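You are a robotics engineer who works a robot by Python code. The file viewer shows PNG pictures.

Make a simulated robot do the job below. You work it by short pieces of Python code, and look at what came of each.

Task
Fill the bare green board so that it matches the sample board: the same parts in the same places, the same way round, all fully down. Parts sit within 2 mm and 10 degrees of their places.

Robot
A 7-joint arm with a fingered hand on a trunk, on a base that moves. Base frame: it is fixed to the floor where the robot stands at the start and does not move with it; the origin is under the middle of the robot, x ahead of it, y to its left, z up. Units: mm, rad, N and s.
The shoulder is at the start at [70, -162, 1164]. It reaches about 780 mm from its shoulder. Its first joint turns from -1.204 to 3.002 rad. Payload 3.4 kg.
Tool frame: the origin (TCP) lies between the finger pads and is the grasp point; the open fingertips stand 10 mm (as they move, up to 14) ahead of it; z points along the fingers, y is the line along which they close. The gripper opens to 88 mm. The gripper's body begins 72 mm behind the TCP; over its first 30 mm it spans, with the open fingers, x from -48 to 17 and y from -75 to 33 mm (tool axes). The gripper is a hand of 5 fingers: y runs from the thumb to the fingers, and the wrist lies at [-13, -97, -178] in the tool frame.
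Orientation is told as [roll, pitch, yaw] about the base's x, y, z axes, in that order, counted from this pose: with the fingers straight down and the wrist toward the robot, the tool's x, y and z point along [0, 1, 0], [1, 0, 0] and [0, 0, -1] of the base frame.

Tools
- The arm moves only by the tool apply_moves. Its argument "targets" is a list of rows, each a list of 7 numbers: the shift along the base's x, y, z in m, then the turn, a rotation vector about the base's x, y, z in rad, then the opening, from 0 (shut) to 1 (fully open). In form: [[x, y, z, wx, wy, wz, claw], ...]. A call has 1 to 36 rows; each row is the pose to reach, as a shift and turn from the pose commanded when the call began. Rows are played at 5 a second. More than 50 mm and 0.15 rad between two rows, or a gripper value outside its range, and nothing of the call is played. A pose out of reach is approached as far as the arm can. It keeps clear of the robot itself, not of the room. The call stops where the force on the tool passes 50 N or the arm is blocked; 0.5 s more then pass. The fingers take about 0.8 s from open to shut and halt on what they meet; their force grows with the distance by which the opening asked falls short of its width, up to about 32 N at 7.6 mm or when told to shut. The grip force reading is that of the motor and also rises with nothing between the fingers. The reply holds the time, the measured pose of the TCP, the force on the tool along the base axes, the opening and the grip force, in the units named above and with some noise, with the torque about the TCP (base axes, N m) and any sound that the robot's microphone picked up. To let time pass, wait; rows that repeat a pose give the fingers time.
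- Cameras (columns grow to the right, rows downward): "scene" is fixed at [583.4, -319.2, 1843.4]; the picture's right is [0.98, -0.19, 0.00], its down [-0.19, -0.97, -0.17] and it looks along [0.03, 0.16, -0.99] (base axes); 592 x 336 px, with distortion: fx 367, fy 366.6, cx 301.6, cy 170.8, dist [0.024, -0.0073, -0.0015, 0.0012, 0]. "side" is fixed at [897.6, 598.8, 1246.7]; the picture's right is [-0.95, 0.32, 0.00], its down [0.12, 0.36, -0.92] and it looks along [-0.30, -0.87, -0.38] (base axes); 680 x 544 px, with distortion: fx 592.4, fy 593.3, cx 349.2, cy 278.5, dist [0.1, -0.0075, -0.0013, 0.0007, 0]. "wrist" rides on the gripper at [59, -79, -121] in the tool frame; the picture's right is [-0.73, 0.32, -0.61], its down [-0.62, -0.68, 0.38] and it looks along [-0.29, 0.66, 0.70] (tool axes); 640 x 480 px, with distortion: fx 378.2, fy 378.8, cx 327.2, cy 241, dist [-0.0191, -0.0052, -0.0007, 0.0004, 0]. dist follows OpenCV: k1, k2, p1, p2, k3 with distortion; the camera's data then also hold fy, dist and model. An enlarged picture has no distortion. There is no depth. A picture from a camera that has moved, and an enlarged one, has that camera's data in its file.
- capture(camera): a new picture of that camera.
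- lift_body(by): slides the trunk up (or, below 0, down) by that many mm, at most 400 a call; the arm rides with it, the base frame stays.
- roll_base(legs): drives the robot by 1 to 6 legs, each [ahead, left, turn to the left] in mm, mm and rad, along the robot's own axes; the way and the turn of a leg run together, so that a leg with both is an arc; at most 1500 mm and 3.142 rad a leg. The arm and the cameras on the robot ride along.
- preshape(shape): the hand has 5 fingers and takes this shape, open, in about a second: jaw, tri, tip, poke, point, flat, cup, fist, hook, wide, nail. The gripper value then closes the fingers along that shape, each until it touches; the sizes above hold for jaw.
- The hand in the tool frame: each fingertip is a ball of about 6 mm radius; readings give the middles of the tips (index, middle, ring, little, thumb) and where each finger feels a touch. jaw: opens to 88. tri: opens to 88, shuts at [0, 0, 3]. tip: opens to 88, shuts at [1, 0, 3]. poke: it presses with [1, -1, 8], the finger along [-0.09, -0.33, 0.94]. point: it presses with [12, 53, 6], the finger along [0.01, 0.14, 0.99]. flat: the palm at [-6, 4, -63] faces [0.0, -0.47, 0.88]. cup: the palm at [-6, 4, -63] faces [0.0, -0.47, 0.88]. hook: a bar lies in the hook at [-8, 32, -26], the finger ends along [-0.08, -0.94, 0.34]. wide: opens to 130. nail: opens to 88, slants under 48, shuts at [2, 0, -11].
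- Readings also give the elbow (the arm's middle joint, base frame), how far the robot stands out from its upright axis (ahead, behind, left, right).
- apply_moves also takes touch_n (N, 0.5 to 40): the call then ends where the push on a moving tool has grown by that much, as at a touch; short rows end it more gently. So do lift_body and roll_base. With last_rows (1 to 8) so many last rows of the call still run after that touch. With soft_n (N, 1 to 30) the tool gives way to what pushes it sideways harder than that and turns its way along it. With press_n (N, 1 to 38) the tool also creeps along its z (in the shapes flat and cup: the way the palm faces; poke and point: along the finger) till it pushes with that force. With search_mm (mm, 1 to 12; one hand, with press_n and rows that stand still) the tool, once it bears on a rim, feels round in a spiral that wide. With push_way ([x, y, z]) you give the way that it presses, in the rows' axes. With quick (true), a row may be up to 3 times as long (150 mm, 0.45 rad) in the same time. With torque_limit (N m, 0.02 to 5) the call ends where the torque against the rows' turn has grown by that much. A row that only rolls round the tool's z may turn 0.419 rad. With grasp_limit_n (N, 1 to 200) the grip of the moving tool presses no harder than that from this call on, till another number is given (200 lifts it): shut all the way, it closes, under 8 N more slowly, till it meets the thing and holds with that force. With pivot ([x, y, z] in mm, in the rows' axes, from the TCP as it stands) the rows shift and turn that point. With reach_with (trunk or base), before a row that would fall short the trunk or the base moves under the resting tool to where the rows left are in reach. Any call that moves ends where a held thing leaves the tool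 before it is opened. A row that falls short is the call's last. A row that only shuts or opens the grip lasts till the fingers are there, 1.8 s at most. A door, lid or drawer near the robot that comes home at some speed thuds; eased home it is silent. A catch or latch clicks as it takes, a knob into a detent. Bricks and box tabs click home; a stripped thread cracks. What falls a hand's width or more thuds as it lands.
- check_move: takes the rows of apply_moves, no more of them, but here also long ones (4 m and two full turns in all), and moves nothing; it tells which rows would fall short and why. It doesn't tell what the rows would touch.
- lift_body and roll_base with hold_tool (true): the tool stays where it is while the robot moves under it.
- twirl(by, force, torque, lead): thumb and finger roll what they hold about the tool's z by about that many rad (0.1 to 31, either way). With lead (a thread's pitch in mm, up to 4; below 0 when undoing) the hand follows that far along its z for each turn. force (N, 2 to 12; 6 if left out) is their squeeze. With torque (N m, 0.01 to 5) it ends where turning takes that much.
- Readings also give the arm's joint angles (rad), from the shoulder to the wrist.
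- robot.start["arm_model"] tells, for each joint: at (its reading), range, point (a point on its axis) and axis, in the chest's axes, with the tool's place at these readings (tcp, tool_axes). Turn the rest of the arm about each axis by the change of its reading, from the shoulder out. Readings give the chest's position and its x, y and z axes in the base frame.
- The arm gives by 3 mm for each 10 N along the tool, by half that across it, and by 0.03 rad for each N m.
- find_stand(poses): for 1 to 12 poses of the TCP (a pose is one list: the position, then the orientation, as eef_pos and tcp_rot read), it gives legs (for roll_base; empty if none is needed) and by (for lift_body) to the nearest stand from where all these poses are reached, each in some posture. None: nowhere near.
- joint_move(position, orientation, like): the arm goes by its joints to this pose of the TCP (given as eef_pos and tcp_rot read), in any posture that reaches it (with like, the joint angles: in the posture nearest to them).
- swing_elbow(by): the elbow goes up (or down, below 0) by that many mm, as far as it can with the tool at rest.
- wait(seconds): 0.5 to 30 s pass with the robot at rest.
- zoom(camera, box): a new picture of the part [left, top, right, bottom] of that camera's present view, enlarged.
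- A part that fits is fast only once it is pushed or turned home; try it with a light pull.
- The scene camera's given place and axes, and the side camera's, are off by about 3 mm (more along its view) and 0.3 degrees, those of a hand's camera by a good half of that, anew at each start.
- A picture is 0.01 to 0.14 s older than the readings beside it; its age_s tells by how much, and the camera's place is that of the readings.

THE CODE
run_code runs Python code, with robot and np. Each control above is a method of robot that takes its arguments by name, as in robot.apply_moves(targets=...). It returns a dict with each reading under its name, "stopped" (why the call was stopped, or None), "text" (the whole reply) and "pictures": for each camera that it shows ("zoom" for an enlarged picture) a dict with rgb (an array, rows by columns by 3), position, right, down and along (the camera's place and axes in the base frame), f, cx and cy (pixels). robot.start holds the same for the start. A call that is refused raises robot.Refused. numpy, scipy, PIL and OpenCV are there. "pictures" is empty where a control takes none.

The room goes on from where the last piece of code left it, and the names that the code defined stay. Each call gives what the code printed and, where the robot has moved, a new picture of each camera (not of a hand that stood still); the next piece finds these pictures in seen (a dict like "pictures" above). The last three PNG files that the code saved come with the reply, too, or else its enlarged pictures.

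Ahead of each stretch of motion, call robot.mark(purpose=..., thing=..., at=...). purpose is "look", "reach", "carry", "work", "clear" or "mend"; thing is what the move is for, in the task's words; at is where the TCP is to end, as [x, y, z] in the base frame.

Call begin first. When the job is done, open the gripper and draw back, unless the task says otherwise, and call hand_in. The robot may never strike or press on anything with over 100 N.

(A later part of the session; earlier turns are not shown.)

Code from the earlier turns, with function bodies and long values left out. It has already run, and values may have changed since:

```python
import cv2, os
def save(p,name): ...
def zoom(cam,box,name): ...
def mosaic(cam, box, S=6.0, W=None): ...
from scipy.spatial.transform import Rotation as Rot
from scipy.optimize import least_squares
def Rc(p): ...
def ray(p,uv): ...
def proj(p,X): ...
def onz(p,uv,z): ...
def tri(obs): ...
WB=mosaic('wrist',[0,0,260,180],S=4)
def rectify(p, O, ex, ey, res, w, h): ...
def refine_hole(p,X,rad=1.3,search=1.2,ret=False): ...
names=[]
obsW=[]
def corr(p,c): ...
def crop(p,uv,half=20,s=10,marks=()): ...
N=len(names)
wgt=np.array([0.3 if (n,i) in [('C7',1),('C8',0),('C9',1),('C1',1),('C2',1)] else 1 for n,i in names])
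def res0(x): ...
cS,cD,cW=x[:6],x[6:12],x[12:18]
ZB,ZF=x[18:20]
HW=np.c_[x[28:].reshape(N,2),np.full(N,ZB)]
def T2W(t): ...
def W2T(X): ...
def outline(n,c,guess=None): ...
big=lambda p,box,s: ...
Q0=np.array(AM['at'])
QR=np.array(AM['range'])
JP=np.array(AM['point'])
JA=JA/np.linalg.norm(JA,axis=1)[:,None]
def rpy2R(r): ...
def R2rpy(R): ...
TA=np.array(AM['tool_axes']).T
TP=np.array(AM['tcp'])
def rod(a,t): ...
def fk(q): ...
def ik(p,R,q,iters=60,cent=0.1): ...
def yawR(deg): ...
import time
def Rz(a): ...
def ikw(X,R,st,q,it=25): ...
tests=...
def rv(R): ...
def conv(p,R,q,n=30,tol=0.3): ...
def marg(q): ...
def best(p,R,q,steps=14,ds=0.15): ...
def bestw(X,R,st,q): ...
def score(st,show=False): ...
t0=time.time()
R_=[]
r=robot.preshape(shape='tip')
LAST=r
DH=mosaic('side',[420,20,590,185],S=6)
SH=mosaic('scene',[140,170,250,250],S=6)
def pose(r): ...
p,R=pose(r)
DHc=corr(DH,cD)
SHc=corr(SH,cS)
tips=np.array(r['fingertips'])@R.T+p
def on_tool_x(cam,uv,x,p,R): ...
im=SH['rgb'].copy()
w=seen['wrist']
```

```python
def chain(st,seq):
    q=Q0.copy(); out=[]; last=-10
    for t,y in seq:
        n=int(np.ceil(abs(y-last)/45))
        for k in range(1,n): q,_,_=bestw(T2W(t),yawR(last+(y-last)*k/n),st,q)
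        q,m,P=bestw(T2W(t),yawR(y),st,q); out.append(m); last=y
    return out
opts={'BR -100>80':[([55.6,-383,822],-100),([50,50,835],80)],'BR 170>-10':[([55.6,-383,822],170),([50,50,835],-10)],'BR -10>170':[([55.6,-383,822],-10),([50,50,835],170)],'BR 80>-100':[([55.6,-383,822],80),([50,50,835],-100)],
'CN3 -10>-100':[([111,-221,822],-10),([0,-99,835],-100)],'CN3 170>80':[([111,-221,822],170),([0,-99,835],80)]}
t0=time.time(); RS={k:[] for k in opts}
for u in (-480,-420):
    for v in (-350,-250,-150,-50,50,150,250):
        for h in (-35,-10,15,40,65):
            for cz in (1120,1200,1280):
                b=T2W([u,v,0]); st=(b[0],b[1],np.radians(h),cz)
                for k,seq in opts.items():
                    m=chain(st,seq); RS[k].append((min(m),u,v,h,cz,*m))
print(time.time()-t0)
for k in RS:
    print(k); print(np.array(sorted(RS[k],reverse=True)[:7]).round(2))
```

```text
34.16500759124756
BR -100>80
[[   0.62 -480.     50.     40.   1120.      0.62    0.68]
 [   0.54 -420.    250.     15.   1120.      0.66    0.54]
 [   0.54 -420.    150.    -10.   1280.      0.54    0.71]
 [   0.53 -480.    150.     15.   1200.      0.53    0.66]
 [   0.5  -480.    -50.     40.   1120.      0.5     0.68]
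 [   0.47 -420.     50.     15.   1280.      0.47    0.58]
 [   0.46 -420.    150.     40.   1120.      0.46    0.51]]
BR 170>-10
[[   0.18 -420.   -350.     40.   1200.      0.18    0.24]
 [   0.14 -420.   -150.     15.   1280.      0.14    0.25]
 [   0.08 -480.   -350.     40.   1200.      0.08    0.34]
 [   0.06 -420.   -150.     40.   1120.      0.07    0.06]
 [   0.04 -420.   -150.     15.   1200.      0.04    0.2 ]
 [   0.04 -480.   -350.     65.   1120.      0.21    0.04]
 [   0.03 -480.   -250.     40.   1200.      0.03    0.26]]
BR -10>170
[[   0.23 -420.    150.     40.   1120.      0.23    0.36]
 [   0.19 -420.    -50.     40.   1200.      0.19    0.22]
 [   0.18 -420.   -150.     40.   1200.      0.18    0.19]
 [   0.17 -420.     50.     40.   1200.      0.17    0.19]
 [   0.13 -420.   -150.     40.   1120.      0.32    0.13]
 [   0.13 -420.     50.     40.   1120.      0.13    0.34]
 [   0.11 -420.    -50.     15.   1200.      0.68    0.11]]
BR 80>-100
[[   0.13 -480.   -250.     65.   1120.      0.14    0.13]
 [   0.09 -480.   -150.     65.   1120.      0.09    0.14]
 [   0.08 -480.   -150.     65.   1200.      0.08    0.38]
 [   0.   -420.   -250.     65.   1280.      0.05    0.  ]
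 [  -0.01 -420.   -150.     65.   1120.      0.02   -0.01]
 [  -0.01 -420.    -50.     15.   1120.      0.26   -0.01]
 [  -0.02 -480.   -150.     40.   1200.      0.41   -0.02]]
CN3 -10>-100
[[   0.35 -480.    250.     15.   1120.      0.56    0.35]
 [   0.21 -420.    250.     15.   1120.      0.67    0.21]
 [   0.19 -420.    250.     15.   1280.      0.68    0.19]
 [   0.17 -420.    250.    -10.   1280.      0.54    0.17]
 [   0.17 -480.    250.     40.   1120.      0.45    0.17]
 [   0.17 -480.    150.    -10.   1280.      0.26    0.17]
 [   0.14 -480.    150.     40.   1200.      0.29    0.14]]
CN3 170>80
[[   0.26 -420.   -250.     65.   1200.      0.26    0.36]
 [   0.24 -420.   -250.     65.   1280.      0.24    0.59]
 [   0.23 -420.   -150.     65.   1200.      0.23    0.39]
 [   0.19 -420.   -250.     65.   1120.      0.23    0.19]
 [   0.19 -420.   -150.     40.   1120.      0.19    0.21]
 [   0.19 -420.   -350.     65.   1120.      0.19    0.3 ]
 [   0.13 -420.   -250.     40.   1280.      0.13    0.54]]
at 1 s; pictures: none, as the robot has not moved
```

```python
def stand(u,v,h,cz):
    b=T2W([u,v,0]); return (b[0],b[1],np.radians(h),cz)
def check_from(st,seq,cur=None):
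    p0,R0_=pose(LAST); ch=np.array(LAST['chest position']); hd=LAST['robot x, y, heading'][2]
    rows=[]
    for t,y in seq:
        X=Rz(hd-st[2])@(T2W(t)-[st[0],st[1],st[3]])+ch; Rr=Rz(hd-st[2])@yawR(y)
        rows.append([*((X-p0)/1000),*Rot.from_matrix(Rr@R0_.T).as_rotvec(),0.4])
    return robot.check_move(targets=rows)
st=stand(-420,-170,45,1160)
t0=time.time()
c=check_from(st,[([55,-383,900],40),([55,-383,822],-10),([55,-200,900],80),([50,50,900],170),([50,50,835],170),([111,-221,900],170),([111,-221,822],170),([0,-99,835],80)])
print(c,time.time()-t0)
q=Q0.copy()
for t,y in [([55,-383,822],-10),([55,-383,822],35),([55,-383,822],80),([50,50,835],80),([50,50,835],125),([50,50,835],170),([111,-221,822],170),([0,-99,835],125),([0,-99,835],80)]:
    q,m,P=bestw(T2W(t),yawR(y),st,q); print(t,y,q.round(2),round(m,2),marg(q).argmin(),P[3].round())
print()
st=stand(-480,50,40,1120);q=Q0.copy()
for t,y in [([55,-383,822],-10),([55,-383,822],-55),([55,-383,822],-100),([55,-383,822],-55),([50,50,835],-10),([50,50,835],35),([50,50,835],80)]:
    q,m,P=bestw(T2W(t),yawR(y),st,q); print(t,y,q.round(2),round(m,2),marg(q).argmin(),P[3].round())
```

```text
{'stopped': None, 'text': 'would fall short: row 1, 2, 3, 6, 7 (row 1: joint 4, 6 at its end (1 is at the shoulder); short by 399.0 mm and 0.07 rad; another posture of the arm reaches the last pose; with reach_with the robot looks for a place from which the rows are in reach)\nfingertips at the last pose, as now bent (base frame): [[338.0, -276.0, 838.0], [300.0, -312.0, 875.0], [305.0, -325.0, 882.0], [310.0, -333.0, 887.0], [257.0, -333.0, 839.0]]', 'would fall short': 'row 1, 2, 3, 6, 7 (row 1: joint 4, 6 at its end (1 is at the shoulder); short by 399.0 mm and 0.07 rad; another posture of the arm reaches the last pose; with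 reach_with the robot looks for a place from which the rows are in reach)', 'fingertips at the last pose, as now bent (base frame)': [[338.0, -276.0, 838.0], [300.0, -312.0, 875.0], [305.0, -325.0, 882.0], [310.0, -333.0, 887.0], [257.0, -333.0, 839.0]], 'pictures': {}} 0.6763134002685547
[55, -383, 822] -10 [ 0.93  2.19 -2.19  2.14 -0.32 -0.56  2.4 ] 0.37 3 [ -67. -425.   83.]
[55, -383, 822] 35 [ 1.09  2.25 -2.23  1.85  0.51  0.25  0.83] 0.32 1 [ -95. -414.   67.]
[55, -383, 822] 80 [ 0.56  1.95 -2.02  1.54  0.43  0.86  0.47] 0.55 2 [  11. -455.   72.]
[50, 50, 835] 80 [-1.05  2.25  0.16  1.9  -0.87 -0.12  2.61] 0.1 0 [ 256. -396.   75.]
[50, 50, 835] 125 [-1.15  2.51  0.03  1.55  0.52  0.7   0.74] 0.0 0 [ 308. -342.   77.]
[50, 50, 835] 170 [-1.29  2.68  0.06  1.23  0.17  1.16  0.47] -0.14 0 [ 345. -294.   49.]
[111, -221, 822] 170 [-1.    1.94 -0.06  1.33 -0.51  1.24  0.33] 0.15 0 [ 179. -447.   37.]
[0, -99, 835] 125 [-0.61  1.92 -0.28  1.98 -0.41  0.51  1.17] 0.53 3 [ 149. -452.   66.]
[0, -99, 835] 80 [ 0.64  1.76 -1.42  2.25  1.04 -0.24  0.14] 0.27 3 [  56. -468.   27.]

[55, -383, 822] -10 [ 1.39  2.3  -2.13  1.25  2.49 -0.4  -0.76] 0.27 1 [-117. -406.   19.]
[55, -383, 822] -55 [-0.52  1.95 -1.55  1.53  2.2   0.43  1.28] 0.61 1 [ 115. -456.   78.]
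[55, -383, 822] -100 [ 0.1   1.95 -1.59  1.41  1.68 -0.55  2.16] 0.62 1 [  61. -457.   87.]
[55, -383, 822] -55 [ 0.62  2.07 -2.01  1.53  0.52 -0.21  2.4 ] 0.5 1 [ -13. -443.   96.]
[50, 50, 835] -10 [ 0.23  1.72 -0.81  2.3   0.57 -1.18  1.92] 0.22 3 [  83. -468.   30.]
[50, 50, 835] 35 [ 1.52  1.87 -1.96  2.15  0.92 -0.64  0.68] 0.36 3 [   5. -462.   -6.]
[50, 50, 835] 80 [ 1.42  1.77 -1.84  1.83  2.07 -0.7  -0.99] 0.68 3 [  33. -467.   -1.]
at 1 s; pictures: scene, wrist, side
```

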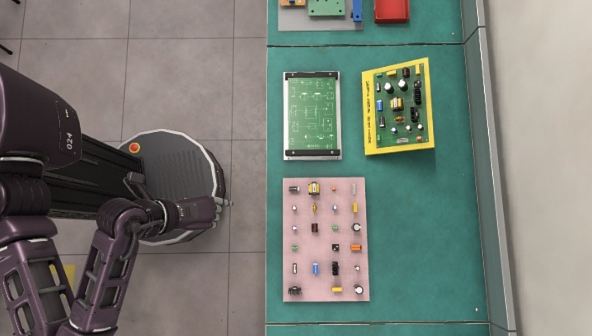

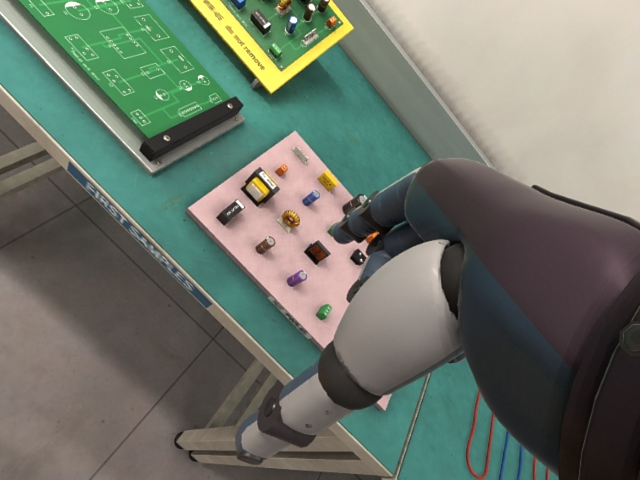

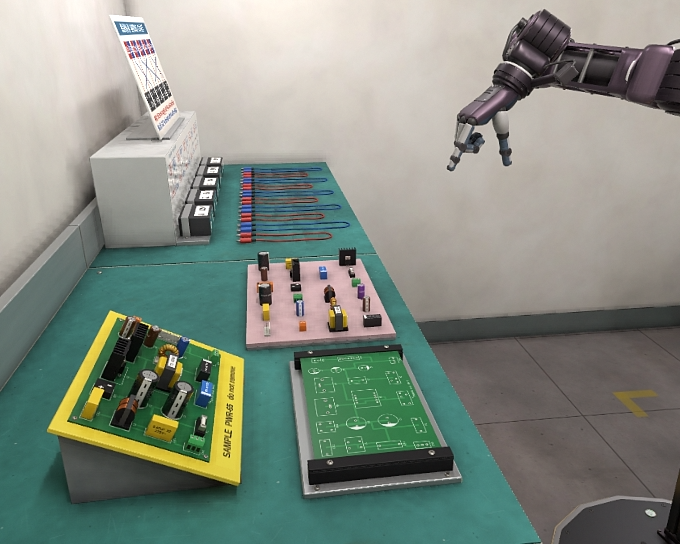

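```python
SHO=np.array([69.8,-159.2,0.35]); WR0=JP[5].copy(); WT=TA.T@(WR0-TP); print(WT)
def rodv(a,t):
    K=np.array([[0,-a[2],a[1]],[a[2],0,-a[0]],[-a[1],a[0],0]]); t=np.asarray(t)[...,None,None]; return np.eye(3)+np.sin(t)*K+(1-np.cos(t))*(K@K)
def wrap(a): return (a+np.pi)%(2*np.pi)-np.pi
def ang(a,x,y):  # turn about a taking x to y
    x=x-(x@a)[...,None]*a; y=y-(y@a)[...,None]*a
    return np.arctan2(np.cross(x,y)@a,(x*y).sum(-1))
def dec(R,a1,a2,a3,br):
    t0=ang(a2,a3,a1); c=np.clip((R@a3)@a1,-1,1); t2=t0+br*np.arccos(c)
    R2=rodv(a2,t2); t1=ang(a1,R2@a3,R@a3)
    R3=np.swapaxes(rodv(a1,t1)@R2,-1,-2)@R; t3=ang(a3,np.broadcast_to(a2,R3.shape[:-1]),R3@a2)
    return np.stack([t1,t2,t3],-1)
q4s=np.linspace(0.3,2.9,400); w4=np.array([rod(JA[3],a-Q0[3])@(WR0-JP[3])+JP[3]-SHO for a in q4s]); d4=np.linalg.norm(w4,axis=1)
k0=d4.argmax(); print('max',d4[k0],q4s[k0],'min at limit',np.interp(2.513,q4s,d4))
PSI=np.radians(np.arange(0,131,5.))   # 0: elbow straight down, 90: straight out to the right
def aik(p,R,psi=PSI):
    W=p+R@WT-SHO; d=np.linalg.norm(W)
    if d>d4[k0]-1: return None,None
    q4=np.interp(-d,-d4[k0:],q4s[k0:]); R4=rod(JA[3],q4-Q0[3]); w=R4@(WR0-JP[3])+JP[3]-SHO; e=JP[3]-SHO
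    a=w/np.linalg.norm(w); b=e-(e@a)*a; b/=np.linalg.norm(b); F0=np.array([a,b,np.cross(a,b)]).T
    n=W/d; dn=np.array([0,0,-1.]); dn=dn-(dn@n)*n; dn/=np.linalg.norm(dn); rt=np.cross(dn,n)
    bb=np.cos(psi)[:,None]*dn+np.sin(psi)[:,None]*rt; F=np.stack([np.broadcast_to(n,bb.shape),bb,np.cross(n,bb)],-1); Rs=F@F0.T
    Rw=np.swapaxes(Rs@R4,-1,-2)@R@TA.T; out=[]
    for b1 in(1,-1):
        s=dec(Rs,JA[0],JA[1],JA[2],b1)+Q0[:3]
        for b2 in(1,-1):
            t=dec(Rw,JA[4],JA[5],JA[6],b2)+Q0[4:]
            q=np.c_[s,np.full(len(psi),q4),t]; mid=QR.mean(1); out.append(mid+wrap(q-mid))
    return np.array(out),SHO+Rs@e
qq,E=aik(TP,TA,np.radians([80,90,95,100])); print(qq[:,2].round(2),E,Q0)
print(np.degrees(ang(JA[1],JA[2],JA[0]))+np.degrees(Q0[1]),np.degrees(ang(JA[5],JA[6],JA[4]))+np.degrees(Q0[5]))
```

```text
[ -12.646  -96.887 -177.917]
max 572.1156882780875 0.3 min at limit 234.8930809378415
[[-0.62  1.83  0.84  2.46 -1.87  1.24 -1.98]
 [-0.62  1.83  0.84  2.46  1.27 -1.24  1.17]
 [ 2.52  1.31 -2.31  2.46 -1.87  1.24 -1.98]
 [ 2.52  1.31 -2.31  2.46  1.27 -1.24  1.17]] [[ 160.691 -455.753    6.41 ]
 [ 148.236 -455.424   48.73 ]
 [ 142.95  -452.532   69.971]
 [ 138.347 -447.846   91.05 ]] [ 1.828  1.374 -1.537  2.456  1.251 -1.413  1.108]
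89.99977549326849 0.0012534020094392417
at 1 s; pictures: none, as the robot has not moved
```

```python
def cell(i,j): return np.array([-56.4+56*i,-221.5-54*j])
# name: foam cell, board place, turn (deg), height
PARTS={'BR1':(cell(2,3),(49.7,50.6),180,7.6),'F1':(cell(0,4),(-57.3,62.6),0,11),'CN3':(cell(3,0),(0.7,-99.4),-90,12),
'CN1':(cell(2,2),(-52.3,97.6),0,13.6),'CN2':(cell(2,0),(45.7,-100.4),0,13.6),'CN4':(cell(0,3),(-61.3,-85.4),-90,13.6),
'K1':(cell(1,4),(-54.3,6.6),0,16),'K2':(cell(0,0),(-50.3,-41.4),-90,16),'CX1':(cell(2,5),(-16.3,92.6),0,19),'CX2':(cell(3,1),(53.7,86.6),0,19),
'L1':(cell(1,2),(21.7,86.6),0,23),'C7':(cell(0,1),(51.7,-73.4),0,24.5),'C8':(cell(3,4),(21.7,-71.4),90,24.5),'C9':(cell(2,1),(-16.3,-71.4),90,24.5),
'L2':(cell(1,1),(-2.3,-41.4),90,26),'T1':(cell(1,0),(-6.3,0.6),0,31),'D5':(cell(2,4),(41.7,-37.4),0,34),'Q1':(cell(0,5),(45.7,10.6),90,34),
'C1':(cell(3,5),(13.7,48.6),-90,35),'C2':(cell(3,2),(-24.3,48.6),90,35)}
YO={'BR1':[(-10,170),(-100,80),(170,-10),(80,-100)],'F1':[(-10,-10),(80,80)],'CN3':[(170,80),(-10,-100)],'CN1':[(-10,-10),(170,170),(80,80)],'CN2':[(-10,-10),(170,170)],
'CN4':[(170,80),(80,-10),(-10,-100)],'K1':[(-10,-10),(80,80)],'K2':[(80,-10),(170,80)],'CX1':[(80,80),(-10,-10)],'CX2':[(-10,-10),(80,80)],'L1':[(80,80)],
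'C7':[(80,80),(35,35)],'C8':[(-10,80),(20,110)],'C9':[(-10,80),(20,110)],'L2':[(-10,80),(170,80)],'T1':[(80,80),(-10,-10)],'D5':[(80,80)],'Q1':[(-10,80)],'C1':[(80,-10),(110,20)],'C2':[(-10,80),(20,110)]}
def feas(t,y,st,full=False):
    Rh=Rz(-st[2]); qq,E=aik(Rh@(T2W(t)-[st[0],st[1],st[3]]),Rh@yawR(y))
    if qq is None: return -1 if not full else None
    m=np.minimum(qq-QR[:,0],QR[:,1]-qq); m[...,3]=np.minimum(m[...,3],qq[...,3]-0.55)
    m=m.min(-1)
    if full: return m,qq,E
    ok=(PSI>=np.radians(20))&(PSI<=np.radians(95))
    return m[2:,ok].max()
def partscore(n,st):
    a,b,rot,h=PARTS[n]; out=[]
    for y0,y1 in YO[n]:
        out.append((min(feas([*a,ZF+h-3],y0,st),feas([*b,ZB+h-3],y1,st),feas([*a,ZF+h+45],y0,st),feas([*b,ZB+h+45],y1,st)),y0,y1))
    return max(out)
t0=time.time(); R_=[]
for u in (-520,-470,-420):
    for v in (-350,-270,-190,-110,-30,50):
        for h in (-10,15,40,65):
            for cz in (1060,1130,1200,1270):
                st=stand(u,v,h,cz); sc=np.array([partscore(n,st)[0] for n in PARTS]); R_.append((u,v,h,cz,sc))
print(time.time()-t0)
for nm,idx in (('all',list(range(20))),('rest',[i for i in range(20) if i not in(0,2)]),('two',[0,2]),('noBR',list(range(1,20))),('noCN3',[i for i in range(20) if i!=2])):
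    print(nm)
    for r_ in sorted(R_,key=lambda r:-r[4][idx].min()-0.2*r[4][idx].mean())[:5]: print(r_[:4],r_[4].round(2))
```

```text
51.51782584190369
all
(-420, -350, 40, 1270) [-0.16  0.22 -0.19  0.51 -0.09 -0.03  0.24  0.18  0.23  0.03  0.3   0.26  0.45  0.35  0.02  0.45  0.3   0.06  0.03  0.48]
(-420, -270, 40, 1270) [-0.24  0.13 -0.2   0.38 -0.09 -0.17  0.16  0.1   0.14  0.59  0.29  0.27  0.4   0.32 -0.    0.41  0.17  0.23 -0.13  0.44]
(-420, -350, 65, 1270) [-0.23  0.1  -0.19  0.24 -0.08 -0.16  0.1   0.11  0.08  0.32  0.22  0.23  0.34  0.3  -0.01  0.32  0.1   0.   -0.11  0.35]
(-420, -350, 40, 1200) [-0.23  0.14 -0.24  0.42 -0.12 -0.09  0.17  0.12  0.13  0.39  0.27  0.08  0.32  0.17 -0.04  0.3   0.16 -0.15 -0.02  0.33]
(-420, -270, 65, 1270) [-0.08  0.03 -0.23  0.17 -0.14 -0.29  0.03 -0.01 -0.    0.24  0.14  0.15  0.36  0.35  0.11  0.24  0.01  0.05 -0.25  0.33]
rest
(-420, -350, 40, 1270) [-0.16  0.22 -0.19  0.51 -0.09 -0.03  0.24  0.18  0.23  0.03  0.3   0.26  0.45  0.35  0.02  0.45  0.3   0.06  0.03  0.48]
(-420, -270, 15, 1200) [-0.3   0.29 -0.34  0.46 -0.16 -0.16  0.38  0.04  0.31  0.25  0.42  0.2   0.56  0.29 -0.12  0.42  0.41 -0.04 -0.11  0.47]
(-420, -350, 40, 1200) [-0.23  0.14 -0.24  0.42 -0.12 -0.09  0.17  0.12  0.13  0.39  0.27  0.08  0.32  0.17 -0.04  0.3   0.16 -0.15 -0.02  0.33]
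(-470, -350, 40, 1200) [-0.31  0.17 -0.53  0.48 -0.12 -0.15  0.18  0.02  0.15 -0.04  0.29  0.25  0.39  0.35 -0.14  0.49  0.22 -0.03 -0.09  0.45]
(-420, -270, 40, 1270) [-0.24  0.13 -0.2   0.38 -0.09 -0.17  0.16  0.1   0.14  0.59  0.29  0.27  0.4   0.32 -0.    0.41  0.17  0.23 -0.13  0.44]
two
(-420, -350, 40, 1270) [-0.16  0.22 -0.19  0.51 -0.09 -0.03  0.24  0.18  0.23  0.03  0.3   0.26  0.45  0.35  0.02  0.45  0.3   0.06  0.03  0.48]
(-420, -270, 65, 1270) [-0.08  0.03 -0.23  0.17 -0.14 -0.29  0.03 -0.01 -0.    0.24  0.14  0.15  0.36  0.35  0.11  0.24  0.01  0.05 -0.25  0.33]
(-420, -350, 65, 1270) [-0.23  0.1  -0.19  0.24 -0.08 -0.16  0.1   0.11  0.08  0.32  0.22  0.23  0.34  0.3  -0.01  0.32  0.1   0.   -0.11  0.35]
(-420, -190, 40, 1270) [-0.09  0.06 -0.24  0.24 -0.12 -0.29  0.08 -0.03  0.04  0.39  0.19  0.21  0.41  0.38  0.13  0.33  0.1   0.3  -1.    0.4 ]
(-420, -350, 40, 1200) [-0.23  0.14 -0.24  0.42 -0.12 -0.09  0.17  0.12  0.13  0.39  0.27  0.08  0.32  0.17 -0.04  0.3   0.16 -0.15 -0.02  0.33]
noBR
(-420, -350, 40, 1270) [-0.16  0.22 -0.19  0.51 -0.09 -0.03  0.24  0.18  0.23  0.03  0.3   0.26  0.45  0.35  0.02  0.45  0.3   0.06  0.03  0.48]
(-420, -270, 40, 1270) [-0.24  0.13 -0.2   0.38 -0.09 -0.17  0.16  0.1   0.14  0.59  0.29  0.27  0.4   0.32 -0.    0.41  0.17  0.23 -0.13  0.44]
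(-420, -350, 65, 1270) [-0.23  0.1  -0.19  0.24 -0.08 -0.16  0.1   0.11  0.08  0.32  0.22  0.23  0.34  0.3  -0.01  0.32  0.1   0.   -0.11  0.35]
(-420, -350, 40, 1200) [-0.23  0.14 -0.24  0.42 -0.12 -0.09  0.17  0.12  0.13  0.39  0.27  0.08  0.32  0.17 -0.04  0.3   0.16 -0.15 -0.02  0.33]
(-420, -350, 65, 1200) [-0.31 -0.   -0.25  0.16 -0.14 -0.23  0.03  0.06 -0.03  0.22  0.14  0.07  0.24  0.13 -0.12  0.24  0.03 -0.02 -0.17  0.23]
noCN3
(-420, -350, 40, 1270) [-0.16  0.22 -0.19  0.51 -0.09 -0.03  0.24  0.18  0.23  0.03  0.3   0.26  0.45  0.35  0.02  0.45  0.3   0.06  0.03  0.48]
(-420, -350, 40, 1200) [-0.23  0.14 -0.24  0.42 -0.12 -0.09  0.17  0.12  0.13  0.39  0.27  0.08  0.32  0.17 -0.04  0.3   0.16 -0.15 -0.02  0.33]
(-420, -270, 40, 1270) [-0.24  0.13 -0.2   0.38 -0.09 -0.17  0.16  0.1   0.14  0.59  0.29  0.27  0.4   0.32 -0.    0.41  0.17  0.23 -0.13  0.44]
(-420, -350, 65, 1270) [-0.23  0.1  -0.19  0.24 -0.08 -0.16  0.1   0.11  0.08  0.32  0.22  0.23  0.34  0.3  -0.01  0.32  0.1   0.   -0.11  0.35]
(-420, -190, 15, 1270) [-0.29  0.28 -0.42  0.54 -0.06 -0.21  0.34  0.02  0.18  0.47  0.57  0.39  0.65  0.44  0.06  0.54  0.3   0.33 -0.11  0.66]
at 1 s; pictures: none, as the robot has not moved
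```

```python
PSI=np.radians(np.arange(20,171,6.))
def feas(t,y,st,full=False,ez=60):
    Rh=Rz(-st[2]); qq,E=aik(Rh@(T2W(t)-[st[0],st[1],st[3]]),Rh@yawR(y),PSI)
    if qq is None: return -1 if not full else None
    m=np.minimum(qq-QR[:,0],QR[:,1]-qq); m[...,3]=np.minimum(m[...,3],qq[...,3]-0.55)
    m=m.min(-1)
    if full: return m,qq,E
    ok=(E[:,2]<ez)&(E[:,1]<-250)
    return m[:,ok].max() if ok.any() else -1
def partscore(n,st):
    a,b,rot,h=PARTS[n]; out=[]
    for y0,y1 in YO[n]:
        out.append((min(feas([*a,ZF+h+10],y0,st),feas([*b,ZB+h+10],y1,st)),y0,y1))
    return max(out)
t0=time.time(); R_=[]
for u in (-500,-460,-420):
    for v in (-350,-270,-190,-110,-30,50,130):
        for h in (-10,15,40,65):
            for cz in (1130,1200,1270,1340):
                st=stand(u,v,h,cz); sc=np.array([partscore(n,st)[0] for n in PARTS]); R_.append((u,v,h,cz,sc))
print(time.time()-t0)
for nm,idx in (('all',list(range(20))),('rest',[i for i in range(20) if i not in(0,2)]),('two',[0,2]),('noBR',list(range(1,20))),('noCN3',[i for i in range(20) if i!=2])):
    print(nm)
    for r_ in sorted(R_,key=lambda r:-r[4][idx].min()-0.2*r[4][idx].mean())[:4]: print(r_[:4],r_[4].round(2))
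```

```text
27.1910138130188
all
(-420, -270, 40, 1200) [0.16 0.31 0.09 0.65 0.18 0.27 0.46 0.38 0.6  0.82 0.42 0.18 0.61 0.23 0.19 0.33 0.63 0.07 0.18 0.43]
(-500, -270, 40, 1200) [0.04 0.68 0.02 0.84 0.23 0.39 0.72 0.26 0.4  0.41 0.62 0.45 0.76 0.51 0.24 0.64 0.57 0.3  0.13 0.67]
(-460, -270, 40, 1200) [0.09 0.46 0.02 0.8  0.14 0.39 0.62 0.29 0.52 0.65 0.57 0.31 0.67 0.36 0.17 0.48 0.68 0.18 0.2  0.58]
(-460, -270, 40, 1270) [0.19 0.2  0.08 0.84 0.19 0.37 0.77 0.41 0.25 0.43 0.62 0.42 0.79 0.55 0.29 0.65 0.66 0.01 0.21 0.74]
rest
(-500, -270, 40, 1200) [0.04 0.68 0.02 0.84 0.23 0.39 0.72 0.26 0.4  0.41 0.62 0.45 0.76 0.51 0.24 0.64 0.57 0.3  0.13 0.67]
(-460, -270, 40, 1200) [0.09 0.46 0.02 0.8  0.14 0.39 0.62 0.29 0.52 0.65 0.57 0.31 0.67 0.36 0.17 0.48 0.68 0.18 0.2  0.58]
(-500, -270, 40, 1130) [ 0.07  0.36 -0.1   0.74  0.13  0.1   0.5   0.15  0.37  0.57  0.6   0.32  0.59  0.39  0.1   0.52  0.49  0.11  0.14  0.6 ]
(-420, -270, 40, 1200) [0.16 0.31 0.09 0.65 0.18 0.27 0.46 0.38 0.6  0.82 0.42 0.18 0.61 0.23 0.19 0.33 0.63 0.07 0.18 0.43]
two
(-420, 130, 40, 1270) [ 0.32 -1.    0.34  0.12  0.31  0.18 -1.   -0.03 -1.    0.26 -1.    0.14 -1.    0.31  0.39  0.13 -1.   -1.   -1.    0.16]
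(-500, -110, 65, 1340) [ 0.3  -0.02  0.36  0.17  0.42 -0.1   0.16  0.41 -1.    0.45 -1.    0.18 -1.    0.49  0.1   0.27 -1.    0.22 -1.    0.45]
(-460, -30, 65, 1270) [ 0.28 -0.22  0.49 -0.06  0.11 -0.07  0.12  0.03 -1.    0.22 -1.    0.01 -1.    0.15 -0.05  0.07 -1.   -0.17 -1.    0.43]
(-500, -190, 65, 1340) [ 0.53 -0.1   0.27  0.22  0.48  0.23  0.07  0.58  0.22  0.45  0.25  0.28  0.24  0.55  0.3   0.33 -1.   -0.15 -1.    0.61]
noBR
(-420, -270, 40, 1200) [0.16 0.31 0.09 0.65 0.18 0.27 0.46 0.38 0.6  0.82 0.42 0.18 0.61 0.23 0.19 0.33 0.63 0.07 0.18 0.43]
(-500, -270, 40, 1200) [0.04 0.68 0.02 0.84 0.23 0.39 0.72 0.26 0.4  0.41 0.62 0.45 0.76 0.51 0.24 0.64 0.57 0.3  0.13 0.67]
(-460, -270, 40, 1200) [0.09 0.46 0.02 0.8  0.14 0.39 0.62 0.29 0.52 0.65 0.57 0.31 0.67 0.36 0.17 0.48 0.68 0.18 0.2  0.58]
(-460, -270, 40, 1270) [0.19 0.2  0.08 0.84 0.19 0.37 0.77 0.41 0.25 0.43 0.62 0.42 0.79 0.55 0.29 0.65 0.66 0.01 0.21 0.74]
noCN3
(-460, -270, 40, 1200) [0.09 0.46 0.02 0.8  0.14 0.39 0.62 0.29 0.52 0.65 0.57 0.31 0.67 0.36 0.17 0.48 0.68 0.18 0.2  0.58]
(-420, -270, 40, 1200) [0.16 0.31 0.09 0.65 0.18 0.27 0.46 0.38 0.6  0.82 0.42 0.18 0.61 0.23 0.19 0.33 0.63 0.07 0.18 0.43]
(-500, -270, 40, 1130) [ 0.07  0.36 -0.1   0.74  0.13  0.1   0.5   0.15  0.37  0.57  0.6   0.32  0.59  0.39  0.1   0.52  0.49  0.11  0.14  0.6 ]
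(-500, -270, 40, 1200) [0.04 0.68 0.02 0.84 0.23 0.39 0.72 0.26 0.4  0.41 0.62 0.45 0.76 0.51 0.24 0.64 0.57 0.3  0.13 0.67]
at 1 s; pictures: none, as the robot has not moved
```

```python
import re
def short_rows(c):
    s=c.get('would fall short')
    if not s or not isinstance(s,str): return []
    m=re.match(r'rows? ([\d, ]+)',s)
    return [int(a) for a in m.group(1).replace(' ','').split(',') if a] if m else []
def neutral(st,y=None):
    X=Rz(st[2])@np.array([480,-200,-230.])+[st[0],st[1],st[3]]; return (list(W2T(X)),np.degrees(st[2])+15)
def yawrange(st,t):
    out=[]
    for ys in (np.arange(30,-121,-10),np.arange(50,201,10)):
        seq=[neutral(st),(t,40)]+[(t,y) for y in ys]
        c=check_from(st,seq); sr=short_rows(c)
        ok=[y for k,y in enumerate(ys) if k+3 not in sr]
        out+=ok
    out=sorted(out); s=[];
    for y in out:
        if s and y-s[-1][1]<=(20 if s[-1][1]==30 else 10): s[-1][1]=int(y)
        else: s.append([int(y),int(y)])
    return s
P_={'b-NL':[-55,80,840],'b-FL':[50,50,835],'b-NR':[-55,-65,835],'b-CN3':[0,-99,835],'f-NL':[-56,-221,825],'f-FL':[111,-221,822],'f-BR':[55,-383,820],'f-NR':[-56,-491,840],'f-FR':[111,-491,840]}
t0=time.time()
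for a in [(-470,-250,35,1230),(-440,-150,15,1250),(-440,0,0,1250)]:
    st=stand(*a); print(a,{k:yawrange(st,t) for k,t in P_.items()},time.time()-t0)
```

```text
(-470, -250, 35, 1230) {'b-NL': [[-70, 170]], 'b-FL': [[-70, 120]], 'b-NR': [[-40, 90], [110, 200]], 'b-CN3': [[-70, 200]], 'f-NL': [[0, 200]], 'f-FL': [[-120, 150]], 'f-BR': [[-110, 200]], 'f-NR': [[-60, 200]], 'f-FR': [[-30, 70]]} 6.144438028335571
(-440, -150, 15, 1250) {'b-NL': [[-90, 190]], 'b-FL': [[-80, 140]], 'b-NR': [[-40, 190]], 'b-CN3': [[-60, 190]], 'f-NL': [[-30, 190]], 'f-FL': [[-120, 140]], 'f-BR': [[10, 190]], 'f-NR': [[-40, 80]], 'f-FR': [[-120, 70]]} 14.123901128768921
(-440, 0, 0, 1250) {'b-NL': [[-60, 170]], 'b-FL': [[-110, 150]], 'b-NR': [[-20, 170]], 'b-CN3': [[-80, 170]], 'f-NL': [[-70, 170]], 'f-FL': [[-120, 90]], 'f-BR': [[-10, 70]], 'f-NR': [[-50, -20], [190, 200]], 'f-FR': [[-110, 0]]} 22.082791328430176
at 1 s; pictures: scene, wrist, side
```

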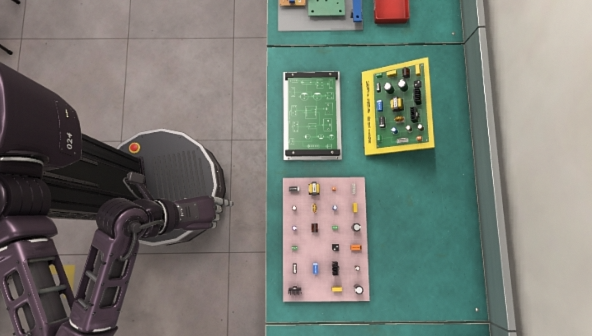

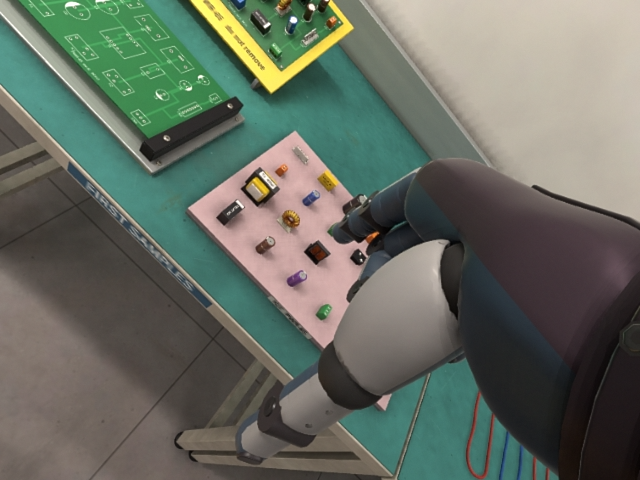

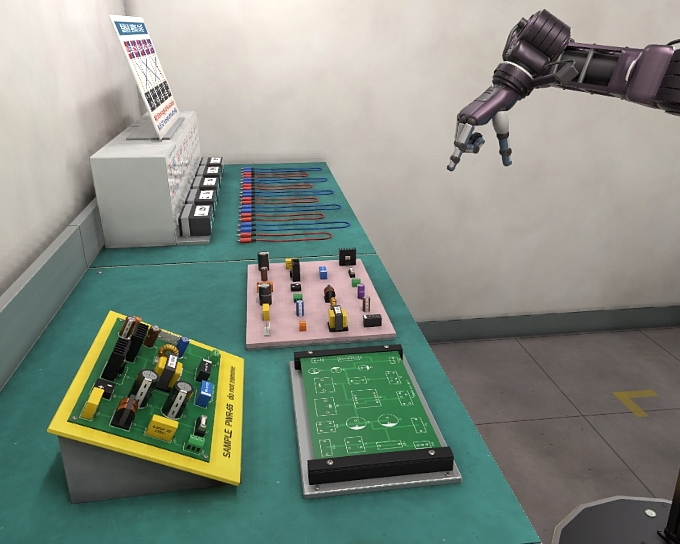

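```python
YS={'BR1':(170,-10),'F1':(-10,-10),'CN3':(170,80),'CN1':(-10,-10),'CN2':(-10,-10),'CN4':(170,80),'K1':(-10,-10),'K2':(80,-10),'CX1':(80,80),'CX2':(-10,-10),'L1':(80,80),
'C7':(80,80),'C8':(-10,80),'C9':(-10,80),'L2':(-10,80),'T1':(80,80),'D5':(80,80),'Q1':(-10,80),'C1':(50,-40),'C2':(-10,80)}
def partseq(n,ys=None,ex=0):
    a,b,rot,h=PARTS[n]; y0,y1=ys or YS[n]; f=lambda y:y+np.sign(y-60)*ex
    m=(np.array(a)+b)/2
    return [([*a,ZF+h+50],f(y0)),([*a,ZF+h-3],f(y0)),([*a,ZF+h+50],f(y0)),([*m,900],(y0+y1)/2),([*b,ZB+h+50],f(y1)),([*b,ZB+h-3],f(y1))]
def test_stand(st,ns,ex=5):
    bad={}
    for n in ns:
        nm,ys=(n,None) if isinstance(n,str) else n
        c=check_from(st,[neutral(st),([0,-200,900],60)]+partseq(nm,ys,ex)); sr=[k-2 for k in short_rows(c) if k>2]
        if sr: bad[str(n)]=sr
    return bad
t0=time.time()
for a in [(-440,-260,40,1230),(-420,-280,45,1250),(-430,-300,35,1260)]:
    print(a,test_stand(stand(*a),list(YS)+[('BR1',(-100,80)),('K2',(170,80)),('CN4',(80,-10)),('Q1',(80,170)),('C1',(80,-10))]),time.time()-t0)
```

```text
(-440, -260, 40, 1230) {'F1': [4, 5, 6], 'CN1': [4], 'K1': [4, 5, 6], 'L2': [1, 2, 3], "('BR1', (-100, 80))": [1, 2, 3, 4, 5, 6], "('CN4', (80, -10))": [4, 5, 6], "('Q1', (80, 170))": [5, 6]} 4.6124303340911865
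(-420, -280, 45, 1250) {'F1': [4, 5, 6], 'CN1': [4, 5], 'K1': [4, 5, 6], 'K2': [5], 'CX1': [5, 6], 'L2': [1, 2, 3, 4], 'D5': [6], 'Q1': [2], "('BR1', (-100, 80))": [1, 2, 3, 4, 5, 6], "('CN4', (80, -10))": [4, 5, 6]} 10.113129377365112
(-430, -300, 35, 1260) {'F1': [4, 5, 6], 'K1': [4, 5, 6], 'CX1': [2], 'L2': [1, 2, 3], "('BR1', (-100, 80))": [1, 2, 3, 4, 5], "('CN4', (80, -10))": [4, 5, 6], "('Q1', (80, 170))": [5, 6], "('C1', (80, -10))": [2]} 14.559689283370972
at 1 s; pictures: scene, wrist, side
```

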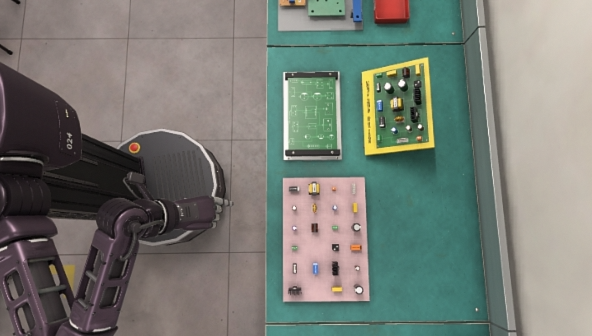

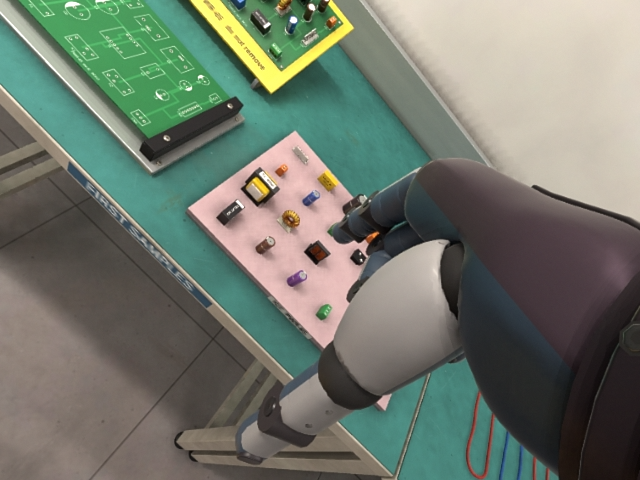

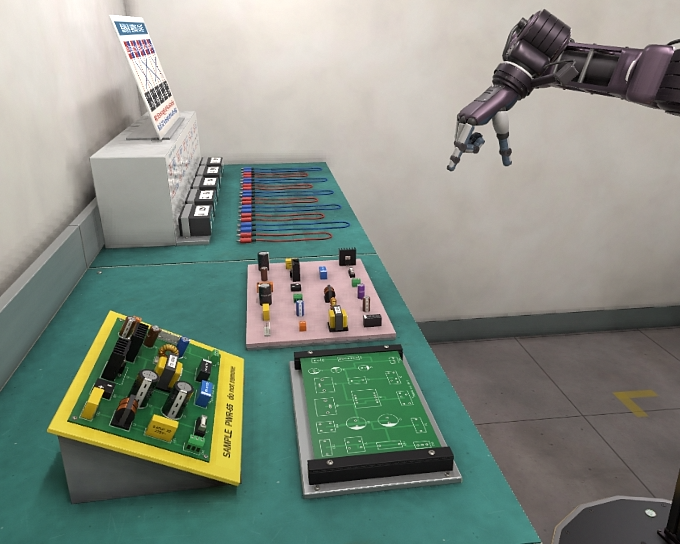

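```python
ST=stand(-440,-260,40,1230); print(ST)
print(test_stand(ST,[('F1',(80,80)),('K1',(80,80)),('L2',(170,80)),('L2',(80,170)),('CN1',(170,170)),('CN1',(80,80)),('CN2',(170,170)),('CN2',(80,80)),('CX2',(80,80)),('C8',(20,110)),('C9',(20,110)),('C2',(20,110)),('C1',(80,-10)),('F1',(170,170)),('K1',(170,170))]))
w0=corr(robot.start['pictures']['wrist'],cW); s0=corr(robot.start['pictures']['side'],cD)
print('leg foot',W2T(onz(w0,(178,440),0)),W2T(onz(w0,(192,460),0)))
print('box',W2T(onz(s0,(175,243),800)),W2T(onz(s0,(212,240),800)),W2T(onz(s0,(106,247),800)))
for rr,w in((robot.start,robot.start['pictures']['wrist']),(LAST,seen['wrist'])):
    p,R=pose(rr); print(R.T@(w['position']-p),(Rc(w)@R).round(4).ravel(),w['position'],w['right'].tolist())
```

```text
(np.float64(201.03626574395773), np.float64(-168.3079955232162), np.float64(0.6981317007977318), 1230)
{}
leg foot [ -93.388 -547.547    0.   ] [-106.827 -613.26     0.   ]
box [ 311.192 -718.129  800.   ] [ 228.302 -727.28   800.   ] [ 461.998 -712.959  800.   ]
[  57.685  -79.016 -121.385] [-0.727  0.324 -0.606 -0.624 -0.68   0.385 -0.287  0.658  0.696] [ 314.9 -173.6 1172.9] [0.3227, -0.7286, 0.6043]
[  57.828  -79.016 -121.369] [-0.727  0.323 -0.606 -0.624 -0.68   0.385 -0.288  0.657  0.696] [ 315.3 -173.9 1172.7] [0.3225, -0.7293, 0.6035]
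at 1 s; pictures: scene, wrist, side
```

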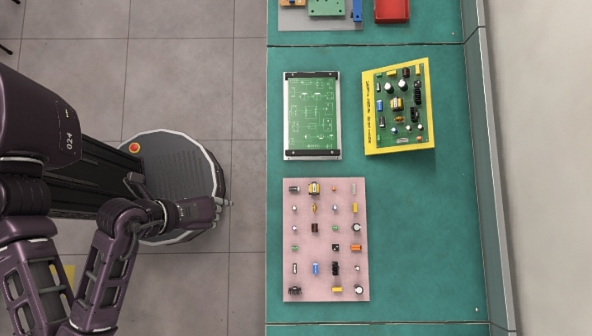

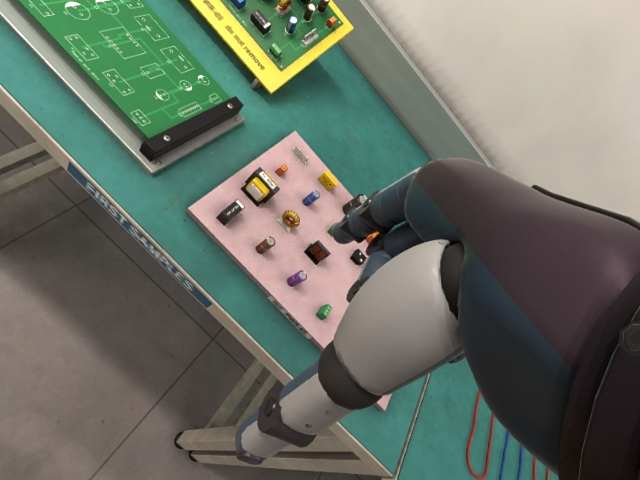

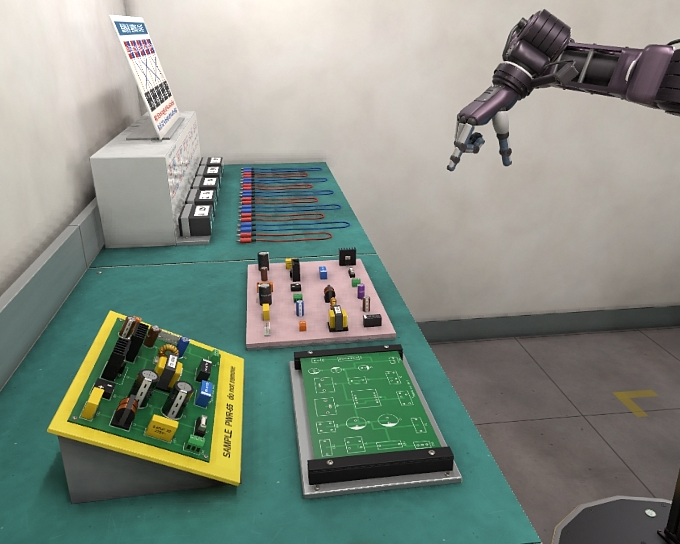

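```python
MOUNTS=[]
def note_mount(r,w):
    p,R=pose(r); MOUNTS.append((R.T@(w['position']-p),Rc(w)@R))
note_mount(robot.start,robot.start['pictures']['wrist']); note_mount(LAST,seen['wrist'])
robot.mark(purpose='reach',thing='blue relay K1 in the foam',at=list(T2W([*cell(1,4),ZF+14]).round(1)))
r=robot.lift_body(by=67); print(r['stopped'],r['eef_pos'])
th=ST[2]-0.001; d=np.array([ST[0]+0.5,ST[1]-1.2]); V=np.array([[np.sin(th),-(1-np.cos(th))],[1-np.cos(th),np.sin(th)]])/th
a=np.linalg.solve(V,d); print(a)
r=robot.roll_base(legs=[[float(a[0]),float(a[1]),float(th)]]); print(r['text']); LAST=r
```

```text
None [393.3, -231.6, 1118.6]
[ 134.223 -232.835]
time_s: 5.0
eef_pos: [654.1, -95.0, 1119.1]
tcp_rot: [0.003, 0.002, 0.702]
ft_force: [-0.2, -0.1, -0.1]
moment: [-0.01, 0.01, 0.04]
opening: 88.0
grasp_force: 0.1
shape: tip
fingertips: [[0.1, 49.3, 1.9], [-8.5, -2.6, -39.1], [-21.5, -6.1, -46.9], [-30.8, -6.4, -52.2], [0.0, -50.1, 0.7]]
joint angles: [1.854, 1.372, -1.555, 2.454, 1.26, -1.412, 1.108]
elbow: [620.7, -424.5, 1252.3]
trunk travel left (down, up): [-715.0, 225.0]
robot x, y, heading: [204.3, -172.3, 0.705]
stands out: [451.0, 261.0, 261.0, 524.0]
chest position: [206.3, -172.8, 1229.8]
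chest axes: [[0.7635, 0.6458, -0.0005], [-0.6458, 0.7635, 0.0025], [0.002, -0.0016, 1.0]]
at 5 s; pictures: scene, wrist, side
```

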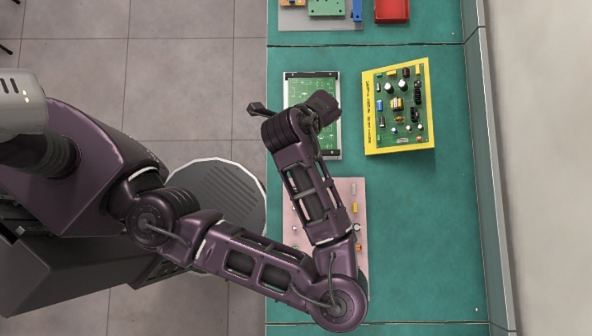

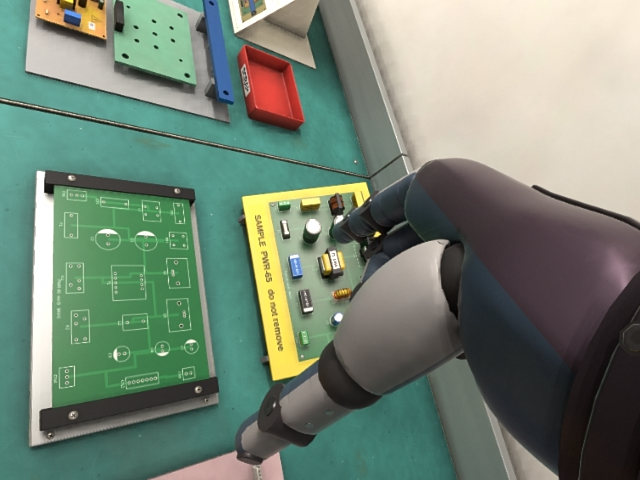

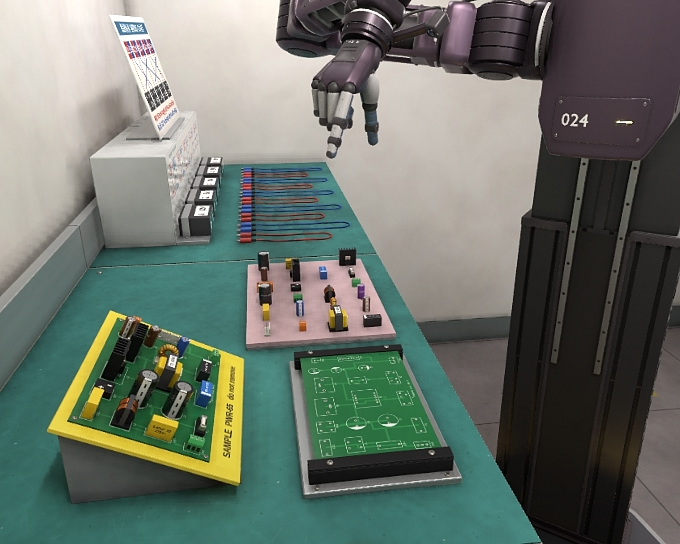

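```python
PLACE={n:np.array(PARTS[n][1],float) for n in PARTS}
HM=[]  # ideal hole model in board axes
for (n,i),X in zip(names,HW):
    t=W2T(X)[:2]; HM.append(PLACE[n]+np.round((t-PLACE[n])*2)/2)
HM=np.array(HM); print(np.abs(HM-W2T(HW)[:,:2]).max())
HMW=T2W(np.c_[HM,np.full(N,ZB)]); HRAD=np.array([2.0 if n in('Q1','D5') else 1.4 for n,i in names])
def find_holes(p,search=1.6,thr=0.8,skip=()):
    out=[]; h,w=p['rgb'].shape[:2]
    for k in range(N):
        if wgt[k]<1 or names[k][0] in skip: continue
        if (HMW[k]-p['position'])@p['along']<20: continue
        uv=proj(p,HMW[k])
        if not(15<uv[0]<w-15 and 15<uv[1]<h-15): continue
        a,s,Y=refine_hole(p,HMW[k],HRAD[k],search)
        if s>thr: out.append((k,a,s,Y-HMW[k]))
    return out
def pnp(p,obs,sp=2.0,sa=0.005,sig=0.5):
    X=HMW[[o[0] for o in obs]]; uv=np.array([o[1] for o in obs])
    s=least_squares(lambda c:np.r_[((proj(corr(p,c),X)-uv)/sig).ravel(),c[:3]/sp,c[3:]/sa],np.zeros(6),x_scale=[1,1,1,1e-3,1e-3,1e-3],loss='soft_l1')
    return s.x,np.abs(proj(corr(p,s.x),X)-uv).max()
note_mount(LAST,seen['wrist'])
W1=mosaic('wrist',[30,170,225,440],S=4)
ob=find_holes(W1,search=2.2); print(len(ob),np.array([o[3] for o in ob])[::5])
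c,e=pnp(W1,ob); ob=find_holes(corr(W1,c),search=1.0); c,e=pnp(W1,ob); print(len(ob),c*[1,1,1,1e3,1e3,1e3],e)
def strip(p): return {k:v for k,v in p.items() if k!='rgb'}
VIEWS=[(strip(WB),[(k,obsW[k]) for k in range(N) if obsW[k] is not None and wgt[k]==1]),(strip(W1),[(o[0],o[1]) for o in ob])]
WS2=mosaic('wrist',[260,185,385,365],S=6); save(WS2,'a.png')
```

```text
0.10732672624247641
13 [[-2.   -0.7   0.  ]
 [-2.   -0.85  0.  ]
 [-2.   -0.9   0.  ]]
59 [ 1.349  0.129  0.123  2.36  -1.591 -2.789] 0.14445784721499422
at 5 s; pictures: a.png
```

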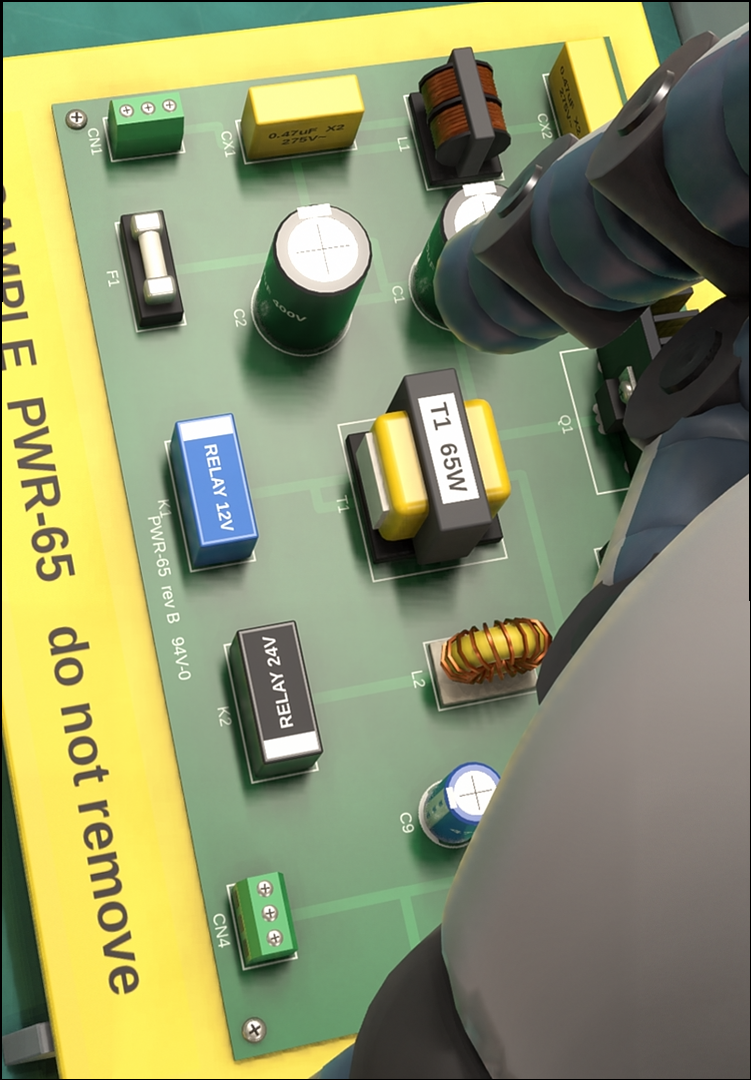

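```python
from scipy.ndimage import gaussian_filter1d
def yawof(R): 
    y=np.degrees(R2rpy(R)[2]); return y+360 if y<-140 else y
def cur():
    p,R=pose(LAST); return W2T(p),yawof(R)
OPEN=1.0
def path(wps,vmax=46,acc=16,smooth=10,vend=0):
    # wps: (u,v,z,yaw deg,opening mm); returns samples at 5 a second on a rounded polyline
    W=np.array(wps,float); K=np.radians(1)*46/0.14
    seg=np.maximum(np.maximum(np.linalg.norm(np.diff(W[:,:3],axis=0),axis=1),np.abs(np.diff(W[:,3]))*K),1e-3); s=np.r_[0,np.cumsum(seg)]
    n=max(int(s[-1]/0.25),8); ss=np.linspace(0,s[-1],n); D=np.stack([np.interp(ss,s,W[:,k]) for k in range(5)],1)
    if smooth and len(W)>2:
        m=min(n-1,int(4*smooth/0.25)); E=np.vstack([2*D[0]-D[1:m+1][::-1],D,2*D[-1]-D[-m-1:-1][::-1]]); D=gaussian_filter1d(E,smooth/0.25,axis=0,mode='nearest')[m:m+n]; D[-1]=W[-1]
    # speed: slower at the ends and in bends
    ds=ss[1]; Tn=np.gradient(D[:,:3],ds,axis=0); kap=np.linalg.norm(np.gradient(Tn,ds,axis=0),axis=1)
    v=np.minimum(vmax,np.sqrt(acc*1.3/np.maximum(kap,1e-6))); v[0]=min(v[0],acc*0.35); v[-1]=min(v[-1],max(vend,acc*0.25))
    for i in range(1,n): v[i]=min(v[i],np.sqrt(v[i-1]**2+2*acc*ds))
    for i in range(n-2,-1,-1): v[i]=min(v[i],np.sqrt(v[i+1]**2+2*acc*ds))
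    t=np.r_[0,np.cumsum(ds*2/(v[1:]+v[:-1]))]; m=int(np.ceil(t[-1])); tt=np.arange(1,m+1)*t[-1]/m
    return np.stack([np.interp(tt,t,D[:,k]) for k in range(5)],1)
def torows(S,tilt=None):
    p0,Rn=pose(LAST); rows=[]
    for k,s in enumerate(S):
        Rt=yawR(s[3])
        if tilt is not None: Rt=Rot.from_rotvec(np.asarray(tilt)*(k+1)/len(S)).as_matrix()@Rt
        rows.append([*((T2W(s[:3])-p0)/1000).tolist(),*Rot.from_matrix(Rt@Rn.T).as_rotvec().tolist(),float(np.clip(s[4]/88,0,1))])
    return rows
def brief(r):
    t,y=cur(); p,R=pose(r); tips=np.array(r['fingertips'])
    print('t',r['time_s'],'stop:',r['stopped'],'| T',t.round(2),'yaw',round(y,2),'rp',r['tcp_rot'][:2],'F',r['ft_force'],'open',r['opening'],'grip',r['grasp_force'],'idx',tips[0].tolist(),'th',tips[4].tolist(),'q',np.round(r['joint angles'],2).tolist())
    known={'stopped','text','time_s','eef_pos','tcp_rot','ft_force','moment','opening','grasp_force','shape','fingertips','joint angles','elbow','trunk travel left (down, up)','robot x, y, heading','stands out','chest position','chest axes','pictures'}
    for k in r:
        if k not in known: print('    ',k,':',r[k])
LOG=[]
def act(rows,**kw):
    global LAST,OPEN
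    r=robot.apply_moves(targets=rows,**kw); LAST=r; OPEN=rows[-1][6]; LOG.append({k:v for k,v in r.items() if k!='pictures'}); brief(r); return r
def go(wps,check=True,tilt=None,kw={},**pk):
    t,y=cur(); S=path([(*t,y,OPEN*88)]+list(wps),**pk); rows=torows(S,tilt)
    if check:
        c=robot.check_move(targets=rows)
        if short_rows(c): print('NOT MOVED',len(rows),c['would fall short']); return None
    print(len(rows),'rows'); return act(rows,**kw)
Y0,Y1,Y2=-10.16,79.84,169.84
a=cell(1,4)
r=go([(*a,ZF+110,Y1,42),(*a,ZF+48,Y1,42)],smooth=20)
```

```text
NOT MOVED 13 row 3, 4, 5 (row 3: joint 4 at its end (1 is at the shoulder); short by 31.0 mm and 0.052 rad; another posture of the arm reaches the last pose; with reach_with the robot looks for a place from which the rows are in reach)
at 5 s; pictures: scene, wrist, side
```

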